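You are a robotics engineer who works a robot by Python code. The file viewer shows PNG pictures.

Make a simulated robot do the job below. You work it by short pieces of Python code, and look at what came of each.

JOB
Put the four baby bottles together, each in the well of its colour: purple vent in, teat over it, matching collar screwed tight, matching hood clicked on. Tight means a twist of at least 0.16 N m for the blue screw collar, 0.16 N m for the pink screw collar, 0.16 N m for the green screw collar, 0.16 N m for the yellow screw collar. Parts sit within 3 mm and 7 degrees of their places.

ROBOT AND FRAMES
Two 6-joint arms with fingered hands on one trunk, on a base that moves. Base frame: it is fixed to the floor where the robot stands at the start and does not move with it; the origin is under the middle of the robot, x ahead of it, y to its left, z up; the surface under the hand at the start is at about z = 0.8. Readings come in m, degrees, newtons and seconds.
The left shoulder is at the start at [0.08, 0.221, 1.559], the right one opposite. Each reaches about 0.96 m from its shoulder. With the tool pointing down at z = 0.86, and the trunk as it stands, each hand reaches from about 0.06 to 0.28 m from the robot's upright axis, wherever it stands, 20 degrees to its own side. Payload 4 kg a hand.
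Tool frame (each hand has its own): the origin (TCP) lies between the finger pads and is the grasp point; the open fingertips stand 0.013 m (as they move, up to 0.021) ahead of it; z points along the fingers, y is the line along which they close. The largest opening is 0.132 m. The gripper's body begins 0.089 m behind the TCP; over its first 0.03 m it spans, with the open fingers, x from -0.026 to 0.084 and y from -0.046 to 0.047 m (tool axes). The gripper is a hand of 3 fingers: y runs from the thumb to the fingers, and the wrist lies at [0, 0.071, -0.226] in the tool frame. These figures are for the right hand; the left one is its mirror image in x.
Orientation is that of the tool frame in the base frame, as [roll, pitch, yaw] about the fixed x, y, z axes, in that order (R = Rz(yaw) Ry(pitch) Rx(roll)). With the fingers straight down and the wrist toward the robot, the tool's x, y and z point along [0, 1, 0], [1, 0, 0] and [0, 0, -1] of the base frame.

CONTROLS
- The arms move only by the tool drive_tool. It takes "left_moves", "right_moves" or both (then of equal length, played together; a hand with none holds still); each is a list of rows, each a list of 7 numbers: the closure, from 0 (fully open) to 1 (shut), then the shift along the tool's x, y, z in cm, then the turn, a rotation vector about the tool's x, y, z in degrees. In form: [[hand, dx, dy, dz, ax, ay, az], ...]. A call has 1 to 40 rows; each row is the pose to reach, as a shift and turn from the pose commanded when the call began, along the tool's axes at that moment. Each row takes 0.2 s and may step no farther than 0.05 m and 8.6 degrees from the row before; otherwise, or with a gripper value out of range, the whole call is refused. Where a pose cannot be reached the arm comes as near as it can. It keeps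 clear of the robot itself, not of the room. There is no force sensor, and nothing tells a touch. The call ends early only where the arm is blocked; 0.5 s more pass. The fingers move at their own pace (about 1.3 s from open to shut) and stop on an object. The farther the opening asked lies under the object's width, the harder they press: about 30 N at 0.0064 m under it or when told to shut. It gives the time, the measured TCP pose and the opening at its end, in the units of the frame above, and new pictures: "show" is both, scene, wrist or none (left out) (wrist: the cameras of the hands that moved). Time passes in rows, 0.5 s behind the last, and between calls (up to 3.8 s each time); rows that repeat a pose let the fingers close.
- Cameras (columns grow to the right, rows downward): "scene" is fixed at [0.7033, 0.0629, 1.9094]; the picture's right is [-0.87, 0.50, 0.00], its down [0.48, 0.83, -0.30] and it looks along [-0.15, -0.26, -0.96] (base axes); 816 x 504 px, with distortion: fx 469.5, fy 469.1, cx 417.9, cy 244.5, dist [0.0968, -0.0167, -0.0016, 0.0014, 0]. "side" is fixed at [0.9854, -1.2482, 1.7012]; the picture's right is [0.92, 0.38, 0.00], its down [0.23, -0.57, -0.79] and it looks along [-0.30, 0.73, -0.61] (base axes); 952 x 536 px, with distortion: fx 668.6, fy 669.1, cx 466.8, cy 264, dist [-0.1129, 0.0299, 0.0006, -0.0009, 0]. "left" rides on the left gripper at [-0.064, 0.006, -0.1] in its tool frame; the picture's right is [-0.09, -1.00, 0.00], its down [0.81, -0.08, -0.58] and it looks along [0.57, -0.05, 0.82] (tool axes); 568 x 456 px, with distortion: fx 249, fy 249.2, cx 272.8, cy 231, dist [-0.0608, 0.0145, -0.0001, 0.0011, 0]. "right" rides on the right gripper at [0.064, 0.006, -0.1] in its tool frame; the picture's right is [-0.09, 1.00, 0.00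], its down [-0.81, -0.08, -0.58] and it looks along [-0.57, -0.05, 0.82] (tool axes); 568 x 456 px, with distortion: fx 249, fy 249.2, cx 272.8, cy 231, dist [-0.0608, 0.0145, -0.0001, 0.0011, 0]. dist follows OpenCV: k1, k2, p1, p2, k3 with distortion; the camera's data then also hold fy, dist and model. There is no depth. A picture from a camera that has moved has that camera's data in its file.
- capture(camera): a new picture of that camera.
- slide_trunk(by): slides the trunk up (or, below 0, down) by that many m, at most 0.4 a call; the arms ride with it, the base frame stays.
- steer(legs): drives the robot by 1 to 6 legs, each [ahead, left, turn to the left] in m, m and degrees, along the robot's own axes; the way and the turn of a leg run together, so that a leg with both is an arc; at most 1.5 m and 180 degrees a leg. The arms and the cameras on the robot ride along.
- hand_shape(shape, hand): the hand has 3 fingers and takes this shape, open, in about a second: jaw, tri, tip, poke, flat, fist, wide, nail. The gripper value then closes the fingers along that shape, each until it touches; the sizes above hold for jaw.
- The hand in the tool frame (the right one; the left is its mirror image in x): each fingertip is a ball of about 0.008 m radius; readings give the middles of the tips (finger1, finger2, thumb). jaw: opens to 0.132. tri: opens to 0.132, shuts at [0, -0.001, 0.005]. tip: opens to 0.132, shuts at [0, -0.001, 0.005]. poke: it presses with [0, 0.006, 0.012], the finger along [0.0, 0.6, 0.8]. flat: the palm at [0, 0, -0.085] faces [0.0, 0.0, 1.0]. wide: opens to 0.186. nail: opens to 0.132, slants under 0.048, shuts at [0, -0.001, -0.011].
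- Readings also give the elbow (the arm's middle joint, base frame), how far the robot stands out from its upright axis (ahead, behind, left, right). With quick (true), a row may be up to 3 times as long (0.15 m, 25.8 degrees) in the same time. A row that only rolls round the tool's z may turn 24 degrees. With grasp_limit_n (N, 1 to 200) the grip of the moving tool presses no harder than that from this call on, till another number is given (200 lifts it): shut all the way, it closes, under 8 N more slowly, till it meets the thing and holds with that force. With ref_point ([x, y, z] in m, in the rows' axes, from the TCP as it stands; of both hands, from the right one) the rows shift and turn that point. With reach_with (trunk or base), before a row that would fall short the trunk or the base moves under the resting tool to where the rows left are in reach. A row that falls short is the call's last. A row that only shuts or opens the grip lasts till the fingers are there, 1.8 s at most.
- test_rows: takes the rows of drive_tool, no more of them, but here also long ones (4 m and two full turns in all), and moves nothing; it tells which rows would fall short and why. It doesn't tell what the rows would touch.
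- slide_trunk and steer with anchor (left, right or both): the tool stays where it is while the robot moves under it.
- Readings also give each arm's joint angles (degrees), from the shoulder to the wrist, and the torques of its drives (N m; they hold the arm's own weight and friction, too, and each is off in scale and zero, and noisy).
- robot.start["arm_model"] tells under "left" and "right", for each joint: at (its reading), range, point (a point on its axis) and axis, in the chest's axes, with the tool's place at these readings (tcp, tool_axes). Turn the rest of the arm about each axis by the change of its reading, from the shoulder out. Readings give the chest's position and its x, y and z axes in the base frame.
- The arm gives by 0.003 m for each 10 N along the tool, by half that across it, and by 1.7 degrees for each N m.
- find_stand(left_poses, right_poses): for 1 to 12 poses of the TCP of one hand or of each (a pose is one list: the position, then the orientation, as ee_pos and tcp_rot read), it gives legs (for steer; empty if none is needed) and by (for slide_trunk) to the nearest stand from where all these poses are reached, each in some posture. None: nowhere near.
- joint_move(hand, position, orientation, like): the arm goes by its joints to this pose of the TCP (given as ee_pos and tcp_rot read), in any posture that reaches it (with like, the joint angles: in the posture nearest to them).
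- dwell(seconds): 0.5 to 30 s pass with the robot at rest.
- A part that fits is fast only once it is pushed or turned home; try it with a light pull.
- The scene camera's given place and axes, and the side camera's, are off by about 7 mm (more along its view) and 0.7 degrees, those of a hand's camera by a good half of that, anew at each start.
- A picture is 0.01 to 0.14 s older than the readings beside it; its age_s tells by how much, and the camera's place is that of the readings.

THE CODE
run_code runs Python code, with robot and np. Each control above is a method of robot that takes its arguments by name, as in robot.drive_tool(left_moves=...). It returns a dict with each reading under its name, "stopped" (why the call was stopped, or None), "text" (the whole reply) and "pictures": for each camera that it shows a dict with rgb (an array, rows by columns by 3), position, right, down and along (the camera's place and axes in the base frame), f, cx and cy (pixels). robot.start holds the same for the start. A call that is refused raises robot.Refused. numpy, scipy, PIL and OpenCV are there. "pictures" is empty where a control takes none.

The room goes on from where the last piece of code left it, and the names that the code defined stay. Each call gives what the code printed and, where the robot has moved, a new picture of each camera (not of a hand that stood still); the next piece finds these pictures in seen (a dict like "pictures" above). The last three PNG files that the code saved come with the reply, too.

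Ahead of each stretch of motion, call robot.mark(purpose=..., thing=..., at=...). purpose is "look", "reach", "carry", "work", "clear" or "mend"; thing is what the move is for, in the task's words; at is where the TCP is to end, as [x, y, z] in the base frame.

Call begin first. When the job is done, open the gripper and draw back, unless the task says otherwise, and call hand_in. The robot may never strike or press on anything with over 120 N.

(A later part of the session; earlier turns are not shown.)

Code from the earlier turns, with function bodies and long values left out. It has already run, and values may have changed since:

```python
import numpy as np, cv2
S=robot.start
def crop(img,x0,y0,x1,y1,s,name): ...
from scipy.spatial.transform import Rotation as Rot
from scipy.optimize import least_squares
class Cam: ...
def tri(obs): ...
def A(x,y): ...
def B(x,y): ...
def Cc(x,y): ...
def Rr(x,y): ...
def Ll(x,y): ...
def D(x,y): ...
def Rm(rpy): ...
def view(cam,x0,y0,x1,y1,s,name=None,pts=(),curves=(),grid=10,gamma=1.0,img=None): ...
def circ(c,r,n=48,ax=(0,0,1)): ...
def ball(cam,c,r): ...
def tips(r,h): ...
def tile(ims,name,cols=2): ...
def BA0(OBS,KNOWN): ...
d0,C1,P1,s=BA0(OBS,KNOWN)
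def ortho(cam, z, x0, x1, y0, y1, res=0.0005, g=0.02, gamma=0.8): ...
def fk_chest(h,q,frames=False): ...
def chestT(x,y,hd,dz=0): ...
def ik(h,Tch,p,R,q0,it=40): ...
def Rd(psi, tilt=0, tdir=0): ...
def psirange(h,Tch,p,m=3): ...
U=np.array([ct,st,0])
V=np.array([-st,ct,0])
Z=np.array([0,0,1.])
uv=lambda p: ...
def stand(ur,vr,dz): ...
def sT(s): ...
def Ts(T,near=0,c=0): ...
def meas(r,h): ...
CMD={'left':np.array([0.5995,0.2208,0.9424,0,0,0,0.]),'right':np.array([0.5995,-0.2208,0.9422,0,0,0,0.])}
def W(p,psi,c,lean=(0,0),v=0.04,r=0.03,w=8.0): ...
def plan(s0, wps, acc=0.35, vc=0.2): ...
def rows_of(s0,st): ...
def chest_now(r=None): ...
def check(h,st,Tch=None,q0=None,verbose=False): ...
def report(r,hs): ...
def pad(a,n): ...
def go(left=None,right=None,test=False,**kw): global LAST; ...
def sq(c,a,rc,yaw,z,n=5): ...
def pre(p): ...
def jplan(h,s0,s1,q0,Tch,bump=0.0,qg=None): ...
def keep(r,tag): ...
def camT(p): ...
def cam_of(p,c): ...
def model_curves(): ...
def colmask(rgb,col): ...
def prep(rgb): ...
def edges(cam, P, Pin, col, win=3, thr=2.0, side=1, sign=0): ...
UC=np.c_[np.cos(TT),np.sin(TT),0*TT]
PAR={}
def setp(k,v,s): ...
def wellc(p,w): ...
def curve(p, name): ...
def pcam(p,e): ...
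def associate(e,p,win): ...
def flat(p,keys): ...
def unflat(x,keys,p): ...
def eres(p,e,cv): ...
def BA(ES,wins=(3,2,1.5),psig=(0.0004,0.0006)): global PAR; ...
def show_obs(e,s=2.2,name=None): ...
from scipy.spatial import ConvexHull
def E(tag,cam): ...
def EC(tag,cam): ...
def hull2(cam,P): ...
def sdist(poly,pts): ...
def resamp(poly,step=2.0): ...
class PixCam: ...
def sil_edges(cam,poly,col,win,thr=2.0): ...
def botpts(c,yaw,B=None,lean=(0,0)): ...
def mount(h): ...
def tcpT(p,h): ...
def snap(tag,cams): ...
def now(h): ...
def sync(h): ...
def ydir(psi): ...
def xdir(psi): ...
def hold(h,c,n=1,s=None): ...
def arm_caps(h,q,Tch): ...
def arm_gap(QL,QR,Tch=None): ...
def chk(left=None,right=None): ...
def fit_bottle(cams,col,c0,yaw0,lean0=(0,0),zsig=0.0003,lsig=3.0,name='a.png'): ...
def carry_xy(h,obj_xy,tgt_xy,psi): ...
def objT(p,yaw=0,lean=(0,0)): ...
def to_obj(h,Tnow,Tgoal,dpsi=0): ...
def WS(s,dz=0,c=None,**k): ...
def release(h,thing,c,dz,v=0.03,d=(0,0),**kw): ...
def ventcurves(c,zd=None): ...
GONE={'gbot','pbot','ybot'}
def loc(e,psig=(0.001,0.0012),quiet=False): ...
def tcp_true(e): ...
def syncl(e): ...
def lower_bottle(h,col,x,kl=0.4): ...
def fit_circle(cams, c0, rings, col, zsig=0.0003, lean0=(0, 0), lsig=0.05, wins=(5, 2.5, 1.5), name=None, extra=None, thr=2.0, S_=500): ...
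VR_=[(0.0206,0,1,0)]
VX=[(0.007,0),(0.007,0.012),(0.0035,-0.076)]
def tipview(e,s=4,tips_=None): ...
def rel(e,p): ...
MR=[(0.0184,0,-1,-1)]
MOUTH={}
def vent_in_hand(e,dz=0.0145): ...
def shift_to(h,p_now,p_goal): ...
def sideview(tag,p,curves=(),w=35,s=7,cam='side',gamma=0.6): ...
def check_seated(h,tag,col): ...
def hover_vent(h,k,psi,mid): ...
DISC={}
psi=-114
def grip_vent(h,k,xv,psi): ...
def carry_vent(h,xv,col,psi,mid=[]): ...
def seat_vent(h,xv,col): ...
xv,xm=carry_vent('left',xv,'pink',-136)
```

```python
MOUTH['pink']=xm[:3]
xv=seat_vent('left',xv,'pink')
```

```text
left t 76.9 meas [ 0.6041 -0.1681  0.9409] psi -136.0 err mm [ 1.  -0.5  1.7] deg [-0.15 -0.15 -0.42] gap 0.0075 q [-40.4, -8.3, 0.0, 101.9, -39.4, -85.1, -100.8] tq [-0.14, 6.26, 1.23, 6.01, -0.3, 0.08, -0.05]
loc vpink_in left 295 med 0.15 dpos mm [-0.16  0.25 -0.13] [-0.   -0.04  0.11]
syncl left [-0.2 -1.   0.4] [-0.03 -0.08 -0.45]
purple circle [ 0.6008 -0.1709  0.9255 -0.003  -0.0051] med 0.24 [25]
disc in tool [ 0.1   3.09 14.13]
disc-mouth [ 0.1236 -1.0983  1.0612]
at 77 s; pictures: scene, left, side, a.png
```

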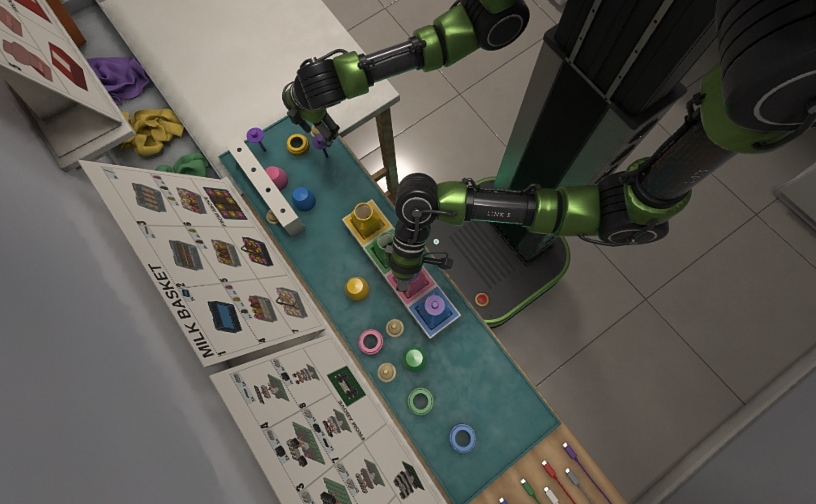

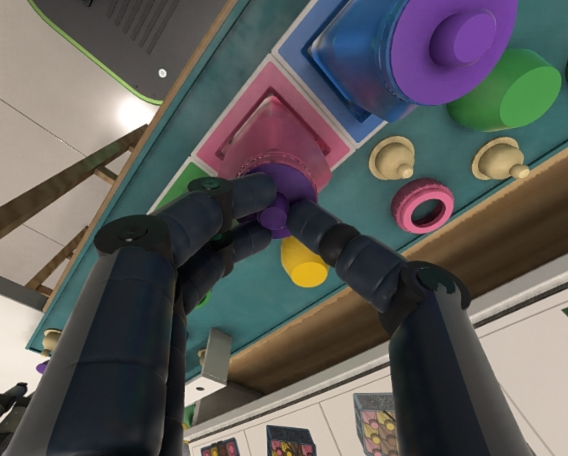

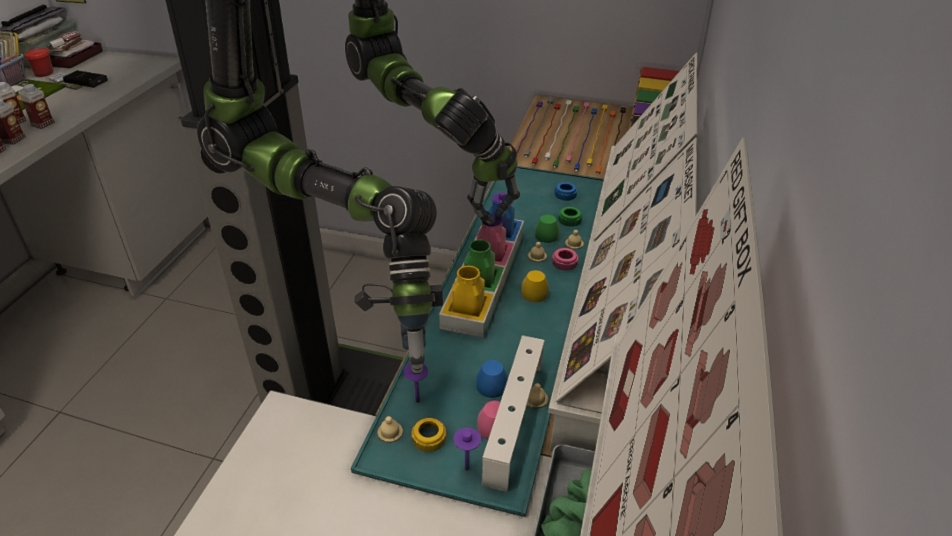

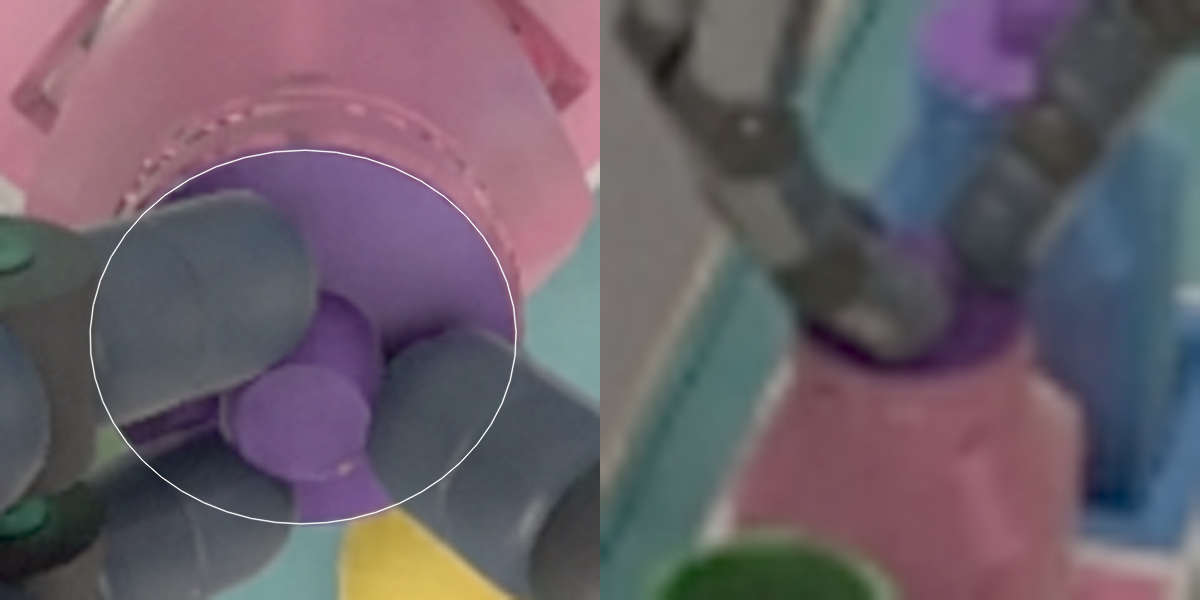

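```python
release('left','purple vent',0.75,0.026,v=0.02)
DISC['pink']=check_seated('left','vC_done','pink')
TEAT={k:P1['teat%s_tip'%k][:2]+[0.0013,0] for k in 'ABCD'}
ZT=0.8095
TP_=[(0.0205,0),(0.0205,0.002),(0.015,0.002),(0.015,0.008),(0.0135,0.014),(0.010,0.02),(0.0055,0.025),(0.0055,0.032),(0.003,0.0365)]
def teatcurves(c,z=ZT): return [circ(np.r_[c[:2],z+h],r) for r,h in TP_]
ims=[]
for tg,k in((('g_over','right'),'A'),(('y_grasp','right'),'A'),(('vpink_in','left'),'D'),(('g_over','left'),'C'),(('p_in','right'),'D'),(('y_rel','right'),'C')):
    c=EC(*tg); m=c.proj(np.r_[TEAT[k],0.825])[0]; R_=0.034*249/np.linalg.norm(np.r_[TEAT[k],0.825]-c.pos)*1.2
    ims.append(view(c,m[0]-R_,m[1]-R_,m[0]+R_,m[1]+R_,500/(2*R_),curves=teatcurves(TEAT[k]),grid=0,gamma=0.8))
tile(ims,'a.png',3)
```

```text
left t 79.0 meas [ 0.6031 -0.166   0.9653] psi -136.0 err mm [ 0.3  2.7 -0.3] deg [-0.11 -0.07  0.02] gap 0.0324 q [-40.3, -8.6, 0.0, 106.2, -39.2, -88.1, -103.5] tq [1.02, 7.47, 1.54, 6.91, -0.54, -0.04, -0.2]
loc vC_done left 360 med 0.14 dpos mm [ 0.53 -2.06 -1.15] [ 0.02 -0.05  0.1 ]
syncl left [-0.5  1.  -1.8] [-0.01 -0.09  0.09]
purple circle [ 0.6002 -0.1695  0.9259  0.068   0.3221] med 0.20 [59]
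seated disc-mouth [-0.5175  0.2755  1.5498]
at 79 s; pictures: scene, left, side, b.png, a.png
```

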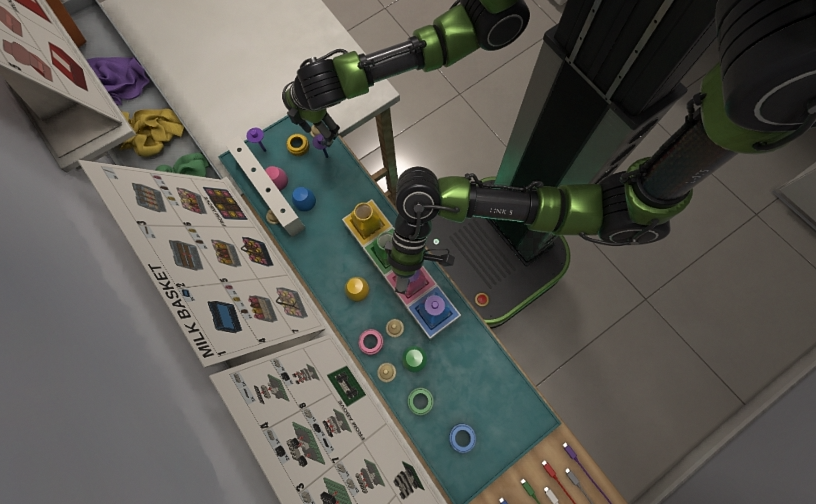

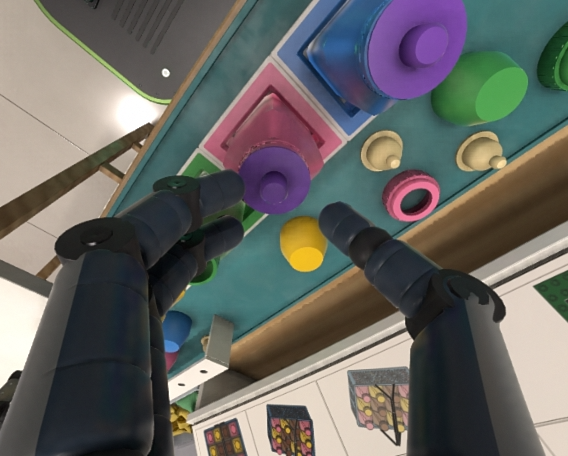

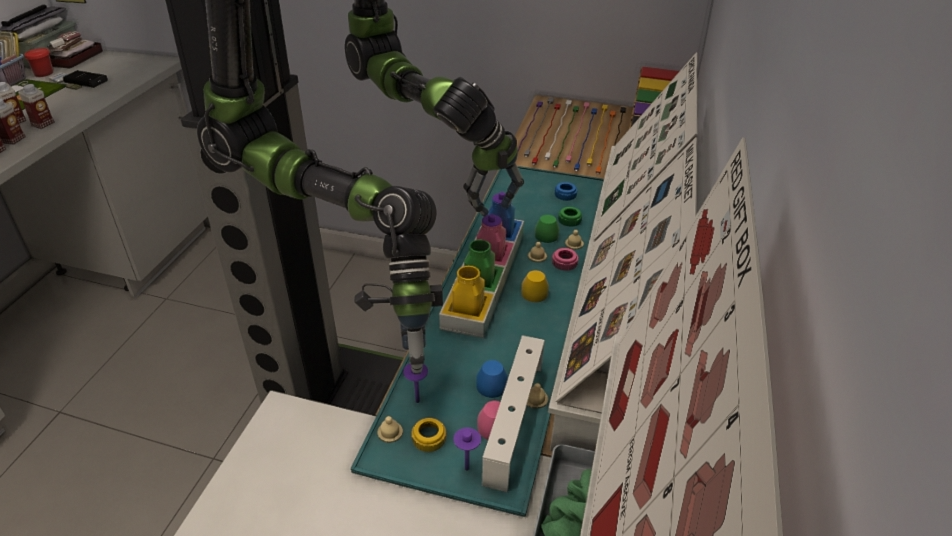

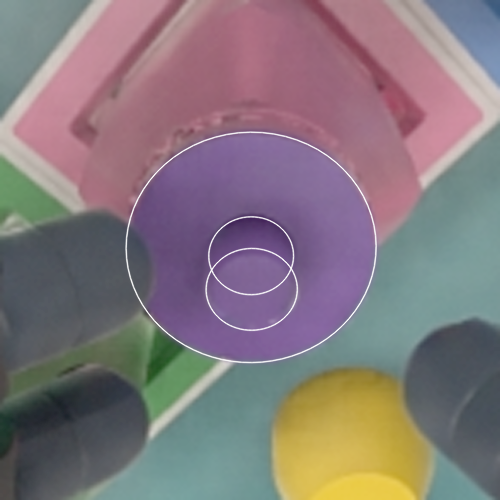

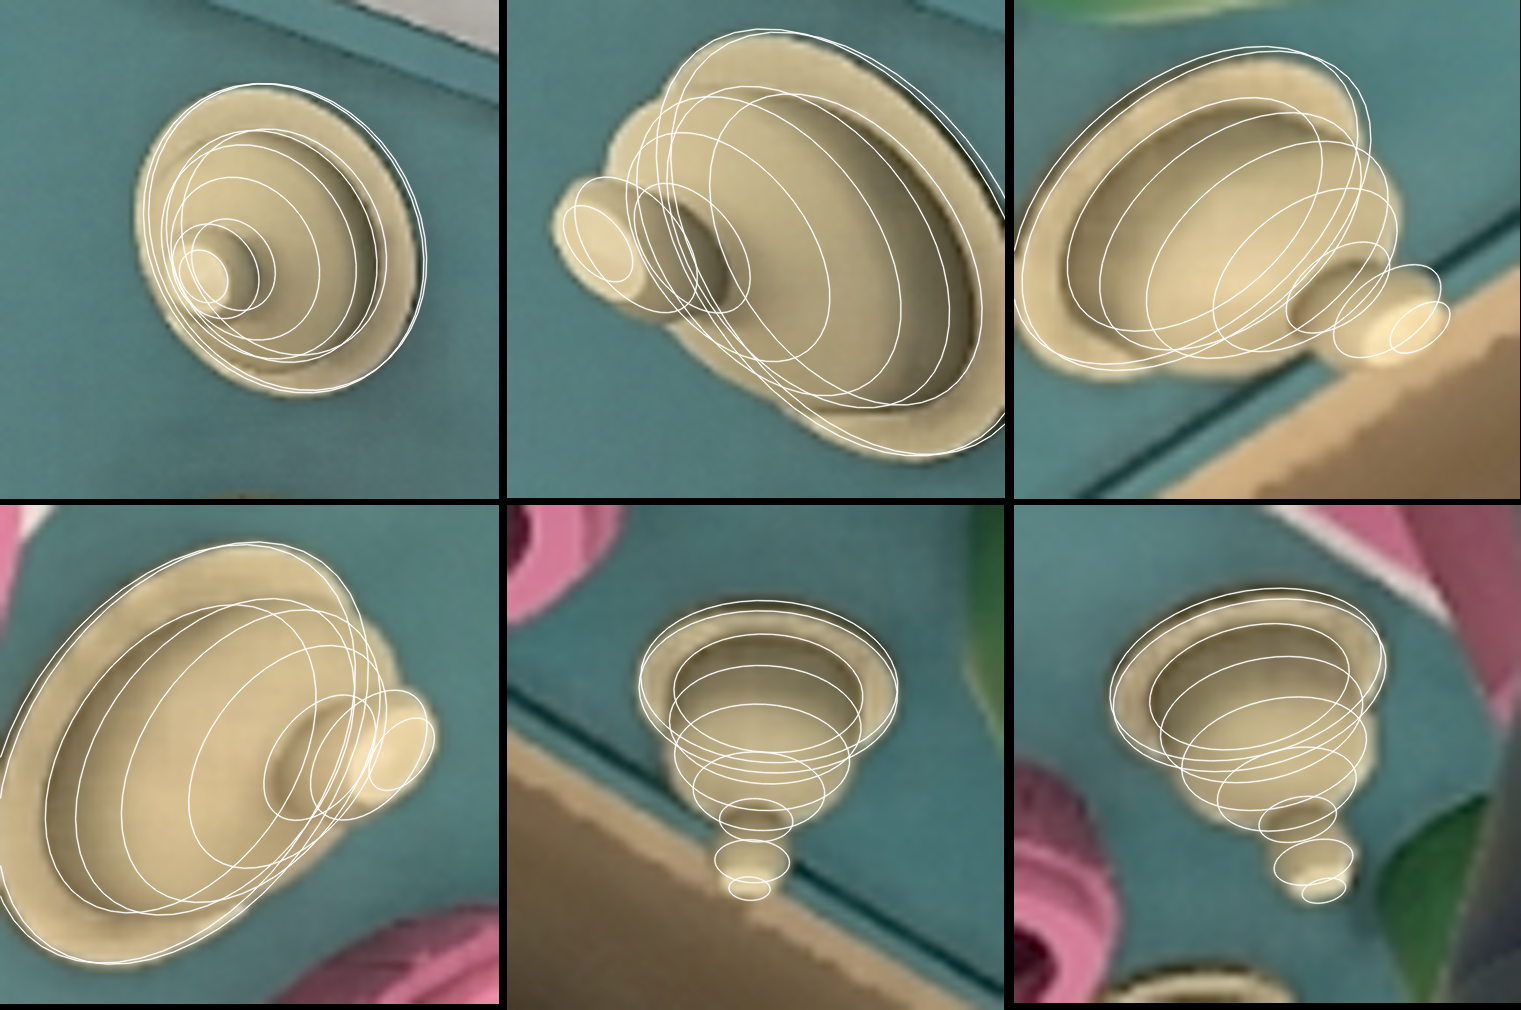

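```python
def toolcam(h):
    T=mount(h); p=dict(S['pictures'][h]); p.update(position=T[:3,3],right=T[:3,0],down=T[:3,1],along=T[:3,2]); return Cam(p).adj(PAR['cal_'+h])
def onx(c,uv_,x): d=c.ray(uv_)[0]; return c.pos+d*(x-c.pos[0])/d[0]
c=toolcam('left')
for gap,a,b,t in((0.132,(79,184),(37,243),(490,298)),(0.072,(128,184),(42,248),(503,300)),(0.034,(177,183),(93,236),(470,288)),(0.0077,(208,185),(132,230),(437,281))):
    print(gap,'mid',onx(c,a,-0.0215)[1:],'knuckle',onx(c,b,-0.0225)[1:],'thumb knuckle',onx(c,t,-0.011)[1:])
# teat profile
def teat_sd(cam,c,prof,pts,lean=(0,0)):
    Rl=Rot.from_rotvec(np.radians([lean[0],lean[1],0])).as_matrix()
    Q=[cam.proj((r*UC+[0,0,h])@Rl.T+c) for r,h in prof]; d=[]
    for a,b in zip(Q[:-1],Q[1:]):
        q=np.r_[a,b]; d.append(sdist(q[ConvexHull(q).vertices],pts))
    return np.min(d,0)
def blob_edges(cam,c,R,col):
    rgb,lab,mk=prep(cam.rgb)
    if col not in mk: mk[col]=colmask(rgb,col)
    m=cv2.morphologyEx(mk[col].astype(np.uint8),cv2.MORPH_OPEN,np.ones((2,2),np.uint8)); n,lb=cv2.connectedComponents(m); q=np.round(cam.proj(c)[0]).astype(int)
    cs,_=cv2.findContours((lb==lb[q[1],q[0]]).astype(np.uint8),cv2.RETR_EXTERNAL,cv2.CHAIN_APPROX_NONE); p=max(cs,key=len)[:,0].astype(float)
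    from scipy.ndimage import gaussian_filter1d
    p=gaussian_filter1d(p,1.5,axis=0,mode='wrap'); P=np.c_[p,0*p[:,0]]; ctr=p.mean(0)
    ok,e,n=edges(PixCam(cam),P,np.c_[ctr+(p-ctr)*0.9,0*p[:,0]],None,1.5,3.0); return e[ok]
use=[(('g_over','right'),'A'),(('y_grasp','right'),'A'),(('g_over','left'),'C'),(('y_rel','right'),'C'),(('vpink_in','left'),'C'),(('b_grasp','left'),'C'),(('vpink_near','left'),'D'),(('p_over','right'),'D'),(('b_grasp','left'),'D'),(('start','side'),'A'),(('start','side'),'C'),(('start','side'),'D')]
ob=[(EC(*tg),'ACD'.index(k),blob_edges(EC(*tg),np.r_[TEAT[k],0.82],0.03,'teat')) for tg,k in use]
def prof_of(x): return [(x[0],0),(x[0],0.0025),(x[1],0.0025),(x[2],0.013),(x[3],0.017),(x[4],0.021),(x[5],0.025),(x[5],x[6]-0.005),(x[5]*0.8,x[6]-0.002),(x[5]*0.3,x[6])]
x=np.r_[0.0205,0.015,0.015,0.014,0.011,0.006,0.037,ZT,TEAT['A'],TEAT['C'],TEAT['D']]
s=least_squares(lambda x:np.r_[np.concatenate([teat_sd(c,np.r_[x[8+2*i:10+2*i],x[7]],prof_of(x),q) for c,i,q in ob]),(x[1]-0.015)*3e3],x,loss='cauchy',f_scale=0.4,x_scale=0.001); x=s.x; print(x,np.median(abs(s.fun)))
TP_=prof_of(x); ZTT=x[7]
for i,k in enumerate('ACD'): TEAT[k]=x[8+2*i:10+2*i]
ims=[]
for c,i,q in ob[:9]:
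    p=np.r_[x[8+2*i:10+2*i],0.825]; m=c.proj(p)[0]; R_=0.034*249/np.linalg.norm(p-c.pos)*1.3
    ims.append(view(c,m[0]-R_,m[1]-R_,m[0]+R_,m[1]+R_,400/(2*R_),curves=[circ(np.r_[p[:2],ZTT+h],r) for r,h in TP_],grid=0,gamma=0.8))
tile(ims,'a.png',3)
ledge=[np.array([0.7796*U+v*V+z*Z for v in np.linspace(-0.672,0.25,60)]) for z in(0.9045,0.893)]
tile([view(EC(*tg),0,150,568,456,1.6,curves=ledge,grid=0,gamma=0.8) for tg in(('stand','left'),('b_in','left'),('ventC_grip','left'),('g_over','right'))],'b.png')
```

```text
0.132 mid [ 0.0671 -0.021 ] knuckle [ 0.0569 -0.0512] thumb knuckle [-0.0568 -0.048 ]
0.072 mid [ 0.0525 -0.0185] knuckle [ 0.0547 -0.0526] thumb knuckle [-0.0605 -0.0485]
0.034 mid [ 0.0376 -0.015 ] knuckle [ 0.0468 -0.0473] thumb knuckle [-0.0529 -0.0445]
0.0077 mid [ 0.0273 -0.0147] knuckle [ 0.0393 -0.044 ] thumb knuckle [-0.0437 -0.0425]
[ 0.0201  0.015   0.0147  0.0129  0.0042  0.0056  0.0359  0.8104  0.606  -0.6497  0.6843 -0.0996  0.7478 -0.0231] 0.6040529215272052
at 79 s; pictures: a.png, b.png
```

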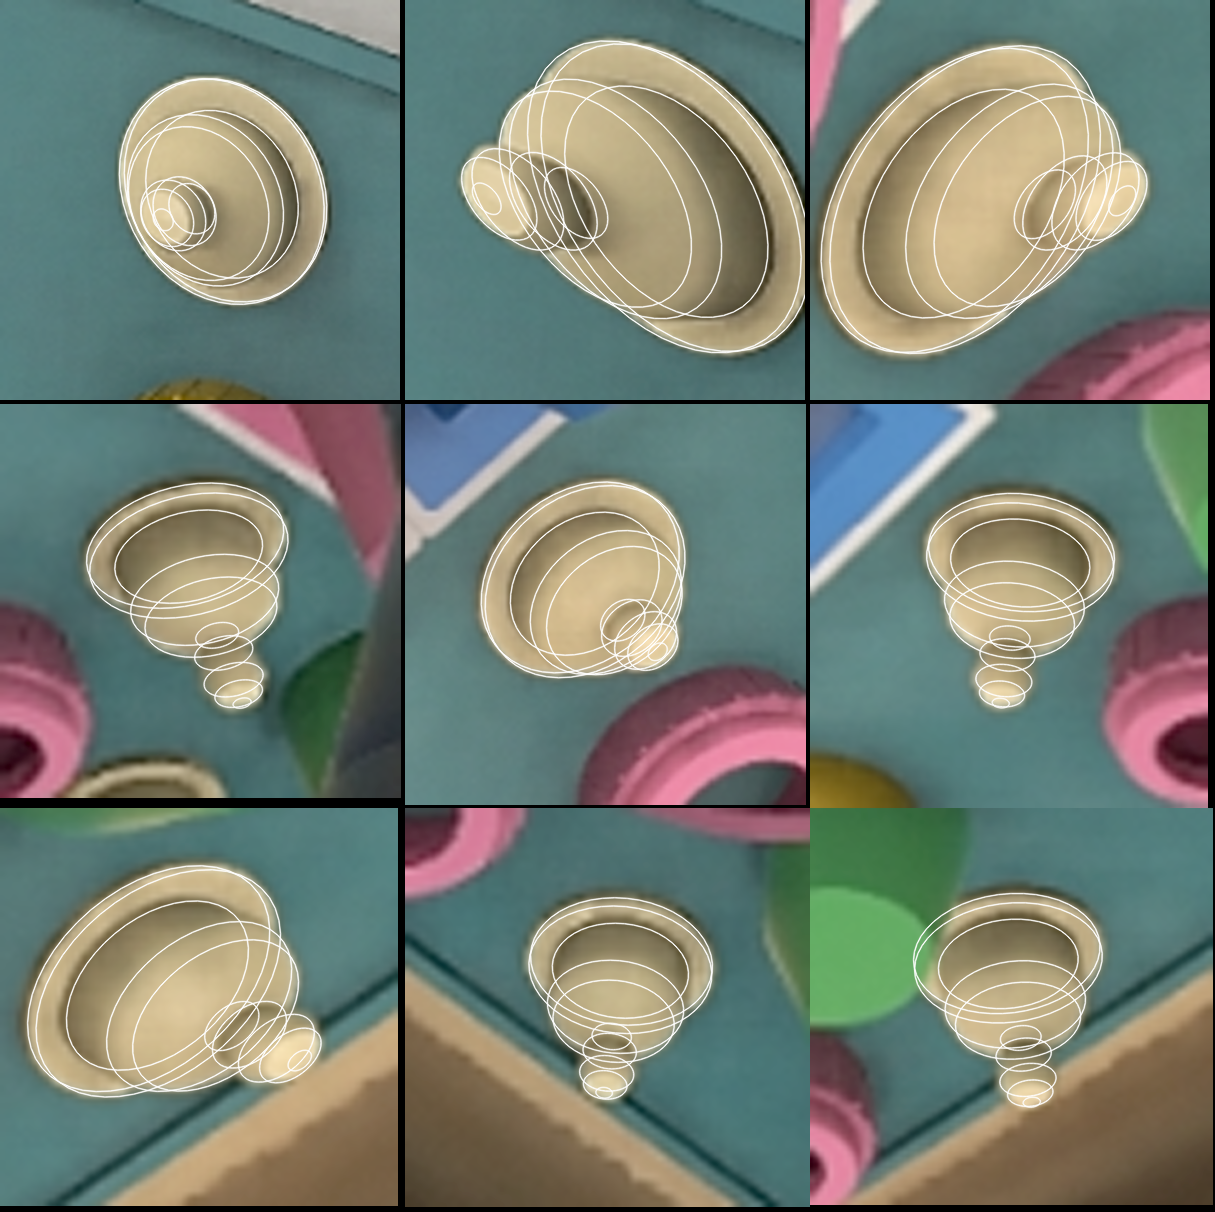

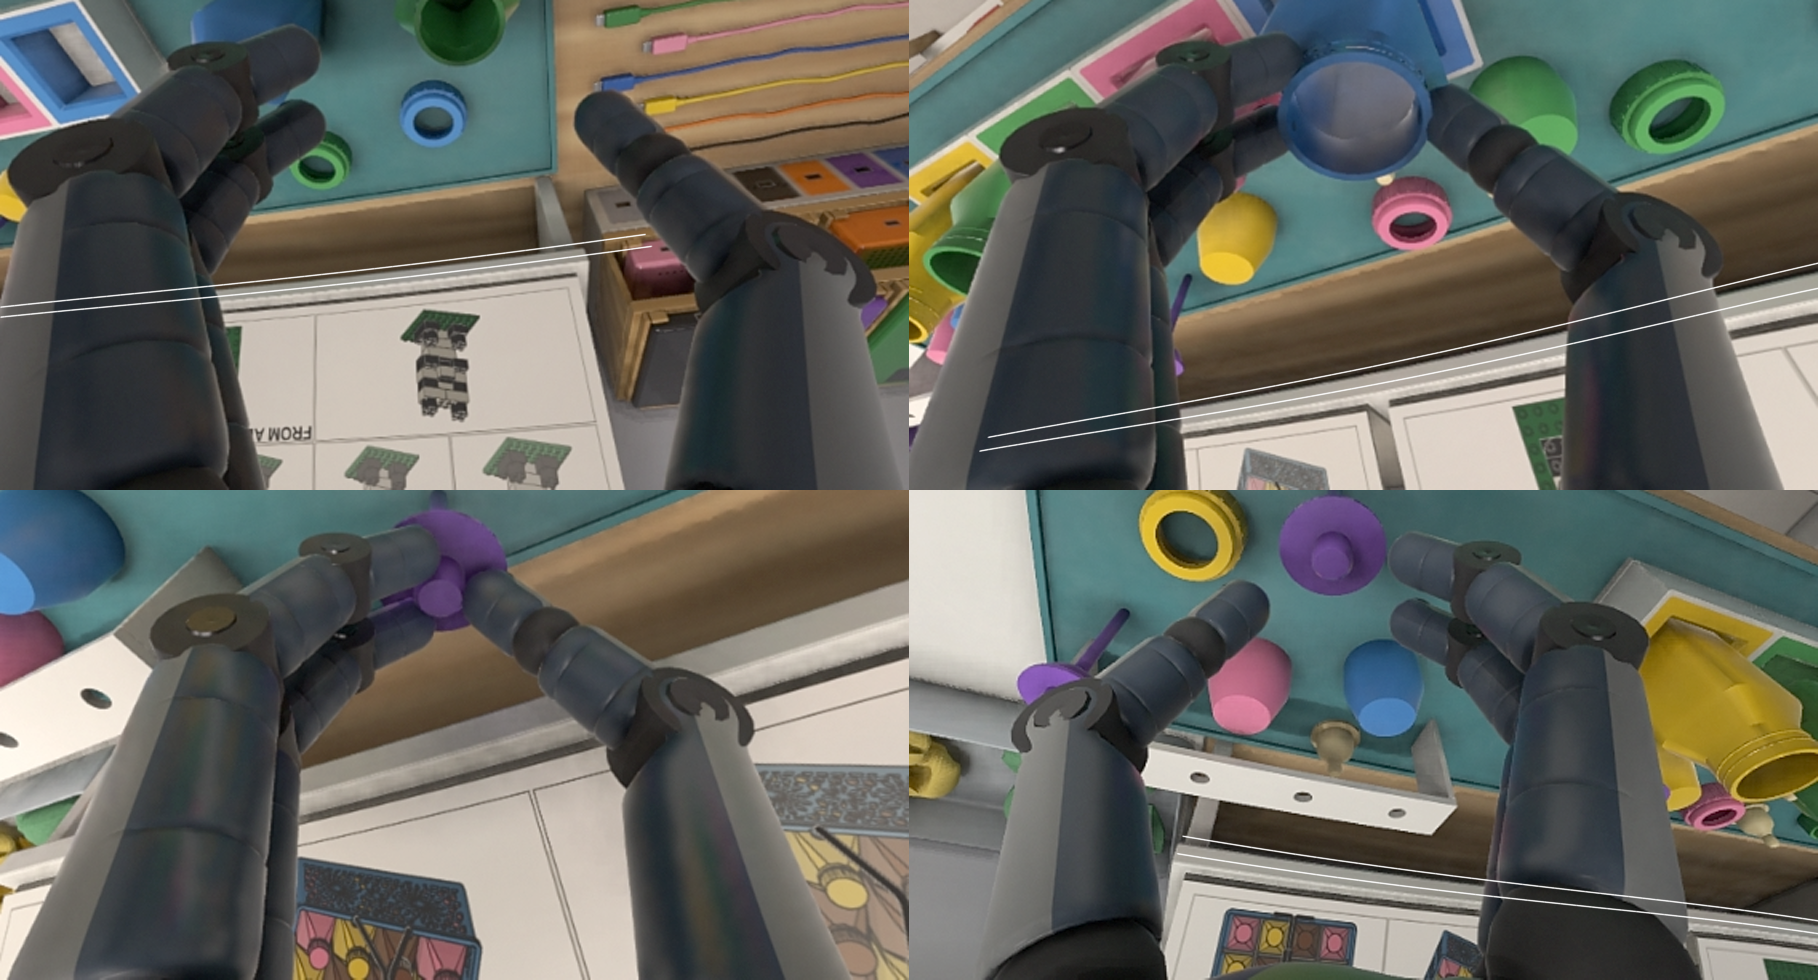

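```python
GG=[0.0,0.0077,0.034,0.072,0.132]
def hand_spheres(h,gap):
    I=lambda v:np.interp(gap,GG,v); sg=1 if h=='right' else -1; out=[]
    tip=(gap/2+0.008,0.005); mid=(I([.025,.0273,.0376,.0525,.0671]),I([-.0147,-.0147,-.015,-.0185,-.021])); kn=(I([.037,.0393,.0468,.0547,.0569]),I([-.044,-.044,-.0473,-.0526,-.0512])); tk=(I([.041,.0437,.0529,.0605,.0568]),I([-.0425,-.0425,-.0445,-.0485,-.048]))
    def cap(a,b,r0,r1,n,tag):
        for t in np.linspace(0,1,n): out.append((np.array(a)*(1-t)+np.array(b)*t,r0*(1-t)+r1*t,tag))
    for x,s_,k in((0.012,1,kn),(-0.012,1,kn),(0,-1,tk)):
        P=[(x,s_*p[0],p[1]) for p in(tip,(mid[0]+(0.002 if s_<0 else 0),mid[1]),k,(0.025,-0.095))]
        cap(P[0],P[1],.008,.0098,5,'tip');cap(P[1],P[2],.0098,.0115,5,'mid');cap(P[2],P[3],.0115,.0125,7,'prox')
    for y in(-0.032,-0.011,0.011,0.032):
        for x in(-0.014,0.014): cap((x,y,-0.103),(x,y,-0.13),.0145,.0145,3,'palm')
    cap((0,0.01,-0.14),(0,0.071,-0.226),.04,.045,6,'body'); cap((0,0.071,-0.226),(0,0.071,-0.226),.062,.062,1,'wrist')
    cap((0.069*sg,0.006,-0.107),(0.069*sg,0.006,-0.107),.017,.017,1,'cam'); cap((0.07*sg,0.006,-0.115),(0.03*sg,0.006,-0.15),.009,.009,5,'cam')
    return np.array([o[0] for o in out]),np.array([o[1] for o in out]),[o[2] for o in out]
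def sd_rev(P,c,prof):
    q=np.c_[np.linalg.norm(P[:,:2]-c[:2],axis=1),P[:,2]-c[2]]; pr=np.array([(0,prof[0][1])]+list(prof)+[(0,prof[-1][1])]); a=pr[:-1];b=pr[1:]; t=b-a
    u=np.clip(np.einsum('pkj,kj->pk',q[:,None]-a[None],t)/(np.sum(t*t,1)+1e-12),0,1); d=np.linalg.norm(q[:,None]-a[None]-u[...,None]*t[None],axis=2).min(1)
    hs=np.array([p[1] for p in prof])+np.arange(len(prof))*1e-7; ins=(q[:,1]>hs[0])&(q[:,1]<hs[-1])&(q[:,0]<np.interp(q[:,1],hs,[p[0] for p in prof])); return np.where(ins,-d,d)
def sd_box(P,lo,hi):
    q=np.c_[P@U,P@V,P[:,2]]; d=np.maximum(np.array(lo)-q,q-np.array(hi)); return np.linalg.norm(np.maximum(d,0),axis=1)+np.minimum(d.max(1),0)
ZT=0.810
PROF=dict(vent=[(0.0035,0),(0.0035,0.066),(0.017,0.067),(0.0207,0.073),(0.0207,0.0752),(0.007,0.0753),(0.007,0.0872)],teat=[(0.0203,0),(0.0203,0.0025),(0.015,0.0026),(0.0148,0.013),(0.013,0.017),(0.006,0.023),(0.0056,0.032),(0.002,0.036)],
 col=[(0.0275,0),(0.0275,0.0155),(0.024,0.0156),(0.024,0.021)],hood=[(0.0275,0),(0.0275,0.012),(0.0245,0.03),(0.018,0.0445)],bot=[(0.031,0),(0.031,0.079),(0.0215,0.093),(0.0215,0.11)])
SC={k:('vent',np.r_[PAR[k+'_disc'],ZT]) for k in('ventA','ventB')}
SC.update({'teat'+k:('teat',np.r_[TEAT[k],ZT]) for k in TEAT}); SC.update({k+'col':('col',np.r_[PAR[k+'col'],ZT]) for k in 'gbpy'}); SC.update({k+'hood':('hood',np.r_[PAR[k+'hood'],ZT]) for k in 'gbpy'})
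SC.update({k+'bot':('bot',np.r_[MOUTH[k][:2],0.8145]) for k in MOUTH}); SC['ventD']=('vent',DISC['blue'][:3]-[0,0,0.075]); SC['ventC']=('vent',DISC['pink'][:3]-[0,0,0.075])
BOX=dict(tray=((0.49,-0.80,0.7),(1.0,0.6,ZT)),wells=((0.534,-0.454,0.8),(0.622,-0.103,0.8483)),bar=((0.7035,-0.7675,0.879),(0.7435,-0.5025,0.8833)),leg1=((0.7035,-0.508,0.8),(0.7435,-0.5025,0.88)),leg2=((0.7035,-0.7675,0.8),(0.7435,-0.762,0.88)),ledge=((0.782,-0.675,0.893),(1.0,0.24,0.906)))
def scene_sd(P,skip=()):
    o={k:sd_rev(P,c,PROF[t]) for k,(t,c) in SC.items() if k not in skip}; o.update({k:sd_box(P,*b) for k,b in BOX.items() if k not in skip})
    a=np.radians(58); o['board']=np.where(P[:,2]>0.9,(0.79-P@U)*np.sin(a)+(P[:,2]-0.906)*np.cos(a),1); return o
def clear(h,st,skip=(),gap=None,n=4,held=None):
    best={}
    st=np.array(st); st=np.stack([np.interp(np.arange(0,len(st)-0.99,0.5),np.arange(len(st)),st[:,j]) for j in range(7)],1)
    for i,s in enumerate(st):
        g=max(0.132*(1-s[6]),gap or 0); P,r,tg=hand_spheres(h,g)
        if held is not None: P=np.r_[P,held]; r=np.r_[r,np.zeros(len(held))]; tg=tg+['held']*len(held)
        T=sT(s); P=P@T[:3,:3].T+T[:3,3]
        for k,d in scene_sd(P,skip).items():
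            d=d-r; j=d.argmin()
            if k not in best or d[j]<best[k][0]: best[k]=(d[j],tg[j],i/2)
    print('clear',h,[(k,round(v[0]*1e3,1),v[1],v[2]) for k,v in sorted(best.items(),key=lambda kv:kv[1][0])[:n]])
YO=dict(teat=0.0012,col=0.0005)
for k,ps in(('D',(-80,-90,-100)),('C',(-70,-76,-84,-95))):
    for psi in ps:
        s=np.r_[np.r_[TEAT[k],0.8265]-0.0012*ydir(psi),psi,0,0,0.69]; print(k,psi,end=' '); clear('left',[s+[0,0,0.08,0,0,0,0],s+[0,0,0.04,0,0,0,0],s],skip=('teat'+k,'tray')); check('left',[s],q0=[0,20,0,70,-40,-90,-90])
psi=-90; g=np.r_[TEAT['D'],0.8265]-0.0012*ydir(psi)
st=plan(CMD['left'],[W(CMD['left'][:3]+[0.04,0.03,0.004],-128,0.7),W(g+[-0.005,0,0.11],psi,0.68,r=0.04),W(g+[0,0,0.04],psi,0.68,v=0.018)])
chk(left=st); clear('left',st)
```

```text
D -80 clear left [('pcol', np.float64(5.7), 'tip', 2.0), ('ledge', np.float64(14.6), 'mid', 1.5), ('board', np.float64(15.6), 'prox', 1.5), ('gcol', np.float64(22.2), 'tip', 2.0)]
left rows 1 ikerr 0.0000 min margin 34.9 at 0 min j4 38 max dq 0 end [-13.  26.   0.  38. -39. -80. -60.]
D -90 clear left [('pcol', np.float64(7.9), 'tip', 2.0), ('ledge', np.float64(18.8), 'palm', 2.0), ('board', np.float64(22.1), 'prox', 1.5), ('gcol', np.float64(25.3), 'tip', 2.0)]
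left rows 1 ikerr 0.0000 min margin 39.0 at 0 min j4 43 max dq 0 end [-13.  22.   0.  43. -41. -76. -69.]
D -100 clear left [('pcol', np.float64(6.0), 'tip', 2.0), ('ledge', np.float64(14.2), 'mid', 1.5), ('board', np.float64(14.9), 'prox', 1.5), ('ghood', np.float64(24.9), 'tip', 2.0)]
left rows 1 ikerr 0.0000 min margin 43.8 at 0 min j4 48 max dq 0 end [-13.  20.   0.  48. -43. -71. -77.]
C -70 clear left [('ghood', np.float64(9.3), 'mid', 2.0), ('pinkbot', np.float64(9.8), 'cam', 2.0), ('ventC', np.float64(10.1), 'cam', 2.0), ('pcol', np.float64(11.9), 'tip', 2.0)]
left rows 1 ikerr 0.0000 min margin 20.3 at 0 min j4 52 max dq 0 end [-23.  17.   0.  52. -31. -95. -48.]
C -76 clear left [('ghood', np.float64(7.1), 'mid', 2.0), ('bluebot', np.float64(10.7), 'cam', 2.0), ('ventD', np.float64(11.4), 'cam', 2.0), ('pinkbot', np.float64(14.8), 'cam', 2.0)]
left rows 1 ikerr 0.0000 min margin 22.5 at 0 min j4 53 max dq 0 end [-24.  16.   0.  53. -33. -93. -53.]
C -84 clear left [('bluebot', np.float64(2.6), 'cam', 2.0), ('ventD', np.float64(3.1), 'cam', 2.0), ('ghood', np.float64(5.4), 'mid', 2.0), ('pcol', np.float64(19.1), 'tip', 2.0)]
left rows 1 ikerr 0.0000 min margin 25.8 at 0 min j4 56 max dq 0 end [-24.  14.   0.  56. -36. -89. -59.]
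C -95 clear left [('ventD', np.float64(-5.2), 'cam', 2.0), ('bluebot', np.float64(-5.0), 'cam', 2.0), ('ghood', np.float64(6.2), 'mid', 2.0), ('wells', np.float64(17.5), 'mid', 2.0)]
left rows 1 ikerr 0.0000 min margin 31.0 at 0 min j4 59 max dq 0 end [-25.  12.   0.  59. -39. -84. -67.]
left rows 12 ikerr 0.0000 min margin 21.8 at 6 min j4 57 max dq 6 end [-13.  18.   0.  57. -40. -83. -75.]
arm gap 0.174 at 0
clear left [('ventC', np.float64(14.2), 'tip', 0.5), ('ledge', np.float64(23.1), 'mid', 11.0), ('board', np.float64(23.1), 'mid', 10.0), ('teatD', np.float64(23.5), 'tip', 11.0)]
at 79 s; pictures: none, as the robot has not moved
```

```python
robot.mark(purpose='reach',thing='teat',at=g.tolist())
r=go(left=st)
o=snap('vB_hover',['right']); c=loc(o['right']); syncl(o['right'])
xv=fit_circle([c],np.r_[PAR['ventB_disc'],0.8848],VR_,'purple',extra=VX,name='a.png'); print('disc in tool',rel(o['right'],xv))
robot.mark(purpose='reach',thing='purple vent',at=[xv[0],xv[1],0.899])
xv=grip_vent('right','ventB_disc',xv,120)
```

```text
left t 82.0 meas [ 0.7473 -0.0225  0.8679] psi -89.8 err mm [-0.5 -0.6  1.4] deg [0.2 0.3 0.3] gap 0.0402 q [-13.6, 17.2, 0.0, 58.9, -39.9, -84.4, -75.4] tq [-0.75, 15.12, 0.92, 6.4, -0.49, -0.09, -0.04]
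loc vB_hover right 554 med 0.12 dpos mm [ 0.87 -0.36  0.01] [-0.01  0.01 -0.02]
syncl right [ 1.2  1.6 -0.4] [0.21 0.11 0.2 ]
purple circle [ 0.6197 -0.5729  0.8847  0.0015  0.    ] med 0.14 [72]
disc in tool [ 1.28 -0.61 39.92]
right rows 4 ikerr 0.0000 min margin 41.5 at 0 min j4 102 max dq 2 end [  15.  -17.    0.  102.  -34.  -62. -119.]
right t 83.4 meas [ 0.6202 -0.5762  0.8999] psi 119.7 err mm [-0.7 -1.3  1.1] deg [-0.3  -0.04 -0.14] gap 0.0219 q [15.5, -17.7, 0.0, 103.0, -34.4, -61.9, -119.0] tq [0.22, 4.54, 1.91, 5.36, -0.65, 0.16, -0.03]
loc ventB_at right 564 med 0.11 dpos mm [ 0.97  0.   -0.1 ] [-0.02  0.03  0.01]
syncl right [-0.2 -1.   0.2] [-0.27 -0.08 -0.16]
purple circle [ 0.6193 -0.573   0.885   0.0049 -0.0122] med 0.27 [37]
disc in tool [-0.3   3.26 13.93]
right t 84.6 meas [ 0.6203 -0.5761  0.9002] psi 119.7 err mm [-0.4 -0.1  1.3] deg [-0.03  0.04  0.03] gap 0.0085 q [15.5, -17.7, 0.0, 103.1, -34.4, -62.0, -119.0] tq [0.53, 3.66, 1.84, 5.11, -0.49, 0.15, -0.05]
[[0.0126, 0.0101, 0.0043], [-0.0123, 0.0117, 0.0046], [-0.0001, -0.0117, 0.0031]]
loc ventB_grip right 555 med 0.11 dpos mm [ 0.73  0.03 -0.49] [-0.02  0.05  0.01]
syncl right [-0.  0.  0.] [ 0.    0.01 -0.01]
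purple circle [ 0.6196 -0.573   0.8848  0.0023 -0.0055] med 0.21 [28]
disc in tool [-0.56  3.11 14.18]
at 85 s; pictures: scene, right, left, side, a.png
```

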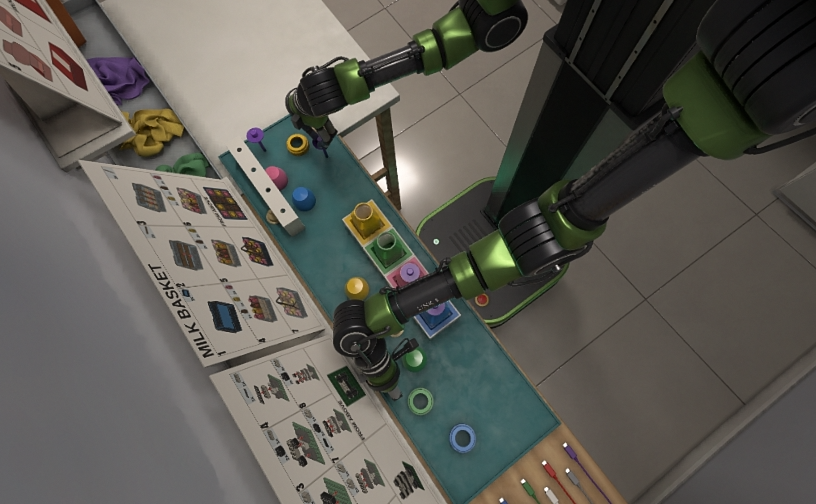

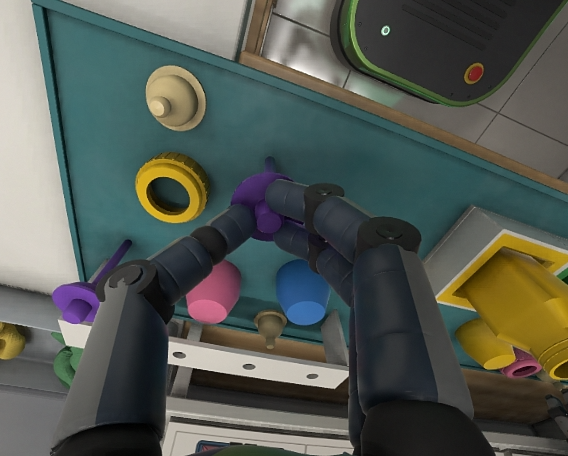

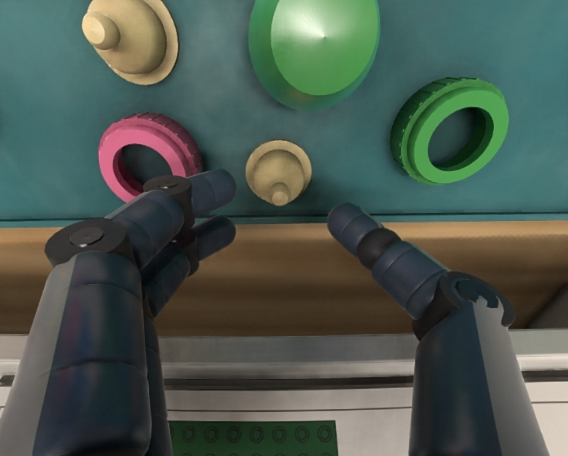

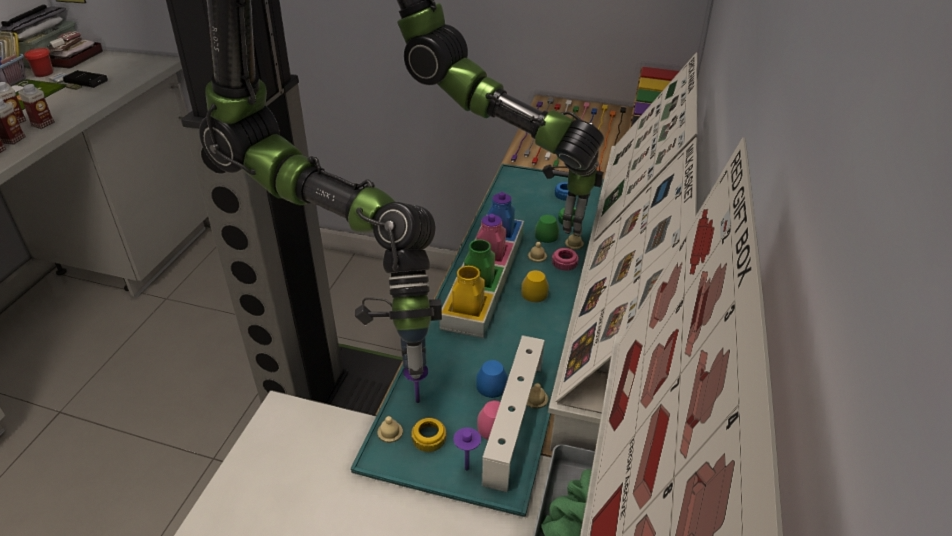

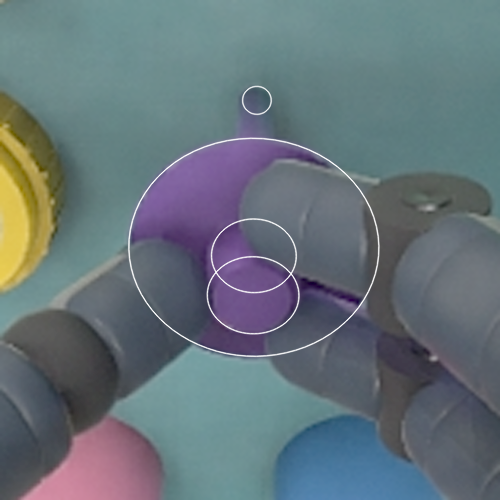

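```python
SC.pop('ventB')
xv,xm=carry_vent('right',xv,'green',152)
```

```text
right rows 20 ikerr 0.0000 min margin 19.2 at 13 min j4 104 max dq 7 end [ -41.   -8.    0.  105.  -38.  -86. -106.]
arm gap 0.041 at 19
right t 89.1 meas [ 0.6115 -0.2585  0.9603] psi 152.2 err mm [-0.2  2.3 -2.4] deg [ 0.2  -0.09  0.05] gap 0.0088 q [-42.0, -8.0, 0.0, 105.1, -38.7, -86.5, -105.5] tq [0.73, 9.06, 1.86, 5.39, -0.59, 0.05, -0.02]
loc vgreen_near right 282 med 0.12 dpos mm [1.55 0.11 0.93] [ 0.03  0.03 -0.  ]
syncl right [-0.3  1.1 -0.9] [ 0.27 -0.05  0.06]
purple circle [ 0.6095 -0.2579  0.9477  0.0067 -0.004 ] med 0.24 [29]
disc in tool [-0.8   2.61 14.01]
green circle [ 0.6093 -0.2591  0.9244  0.     -0.    ] med 0.04 [7]
mouth moved [ 0.0316 -0.2379 -1.1699] disc-mouth [ 0.2028  1.2557 23.3446]
at 89 s; pictures: scene, right, side, a.png
```

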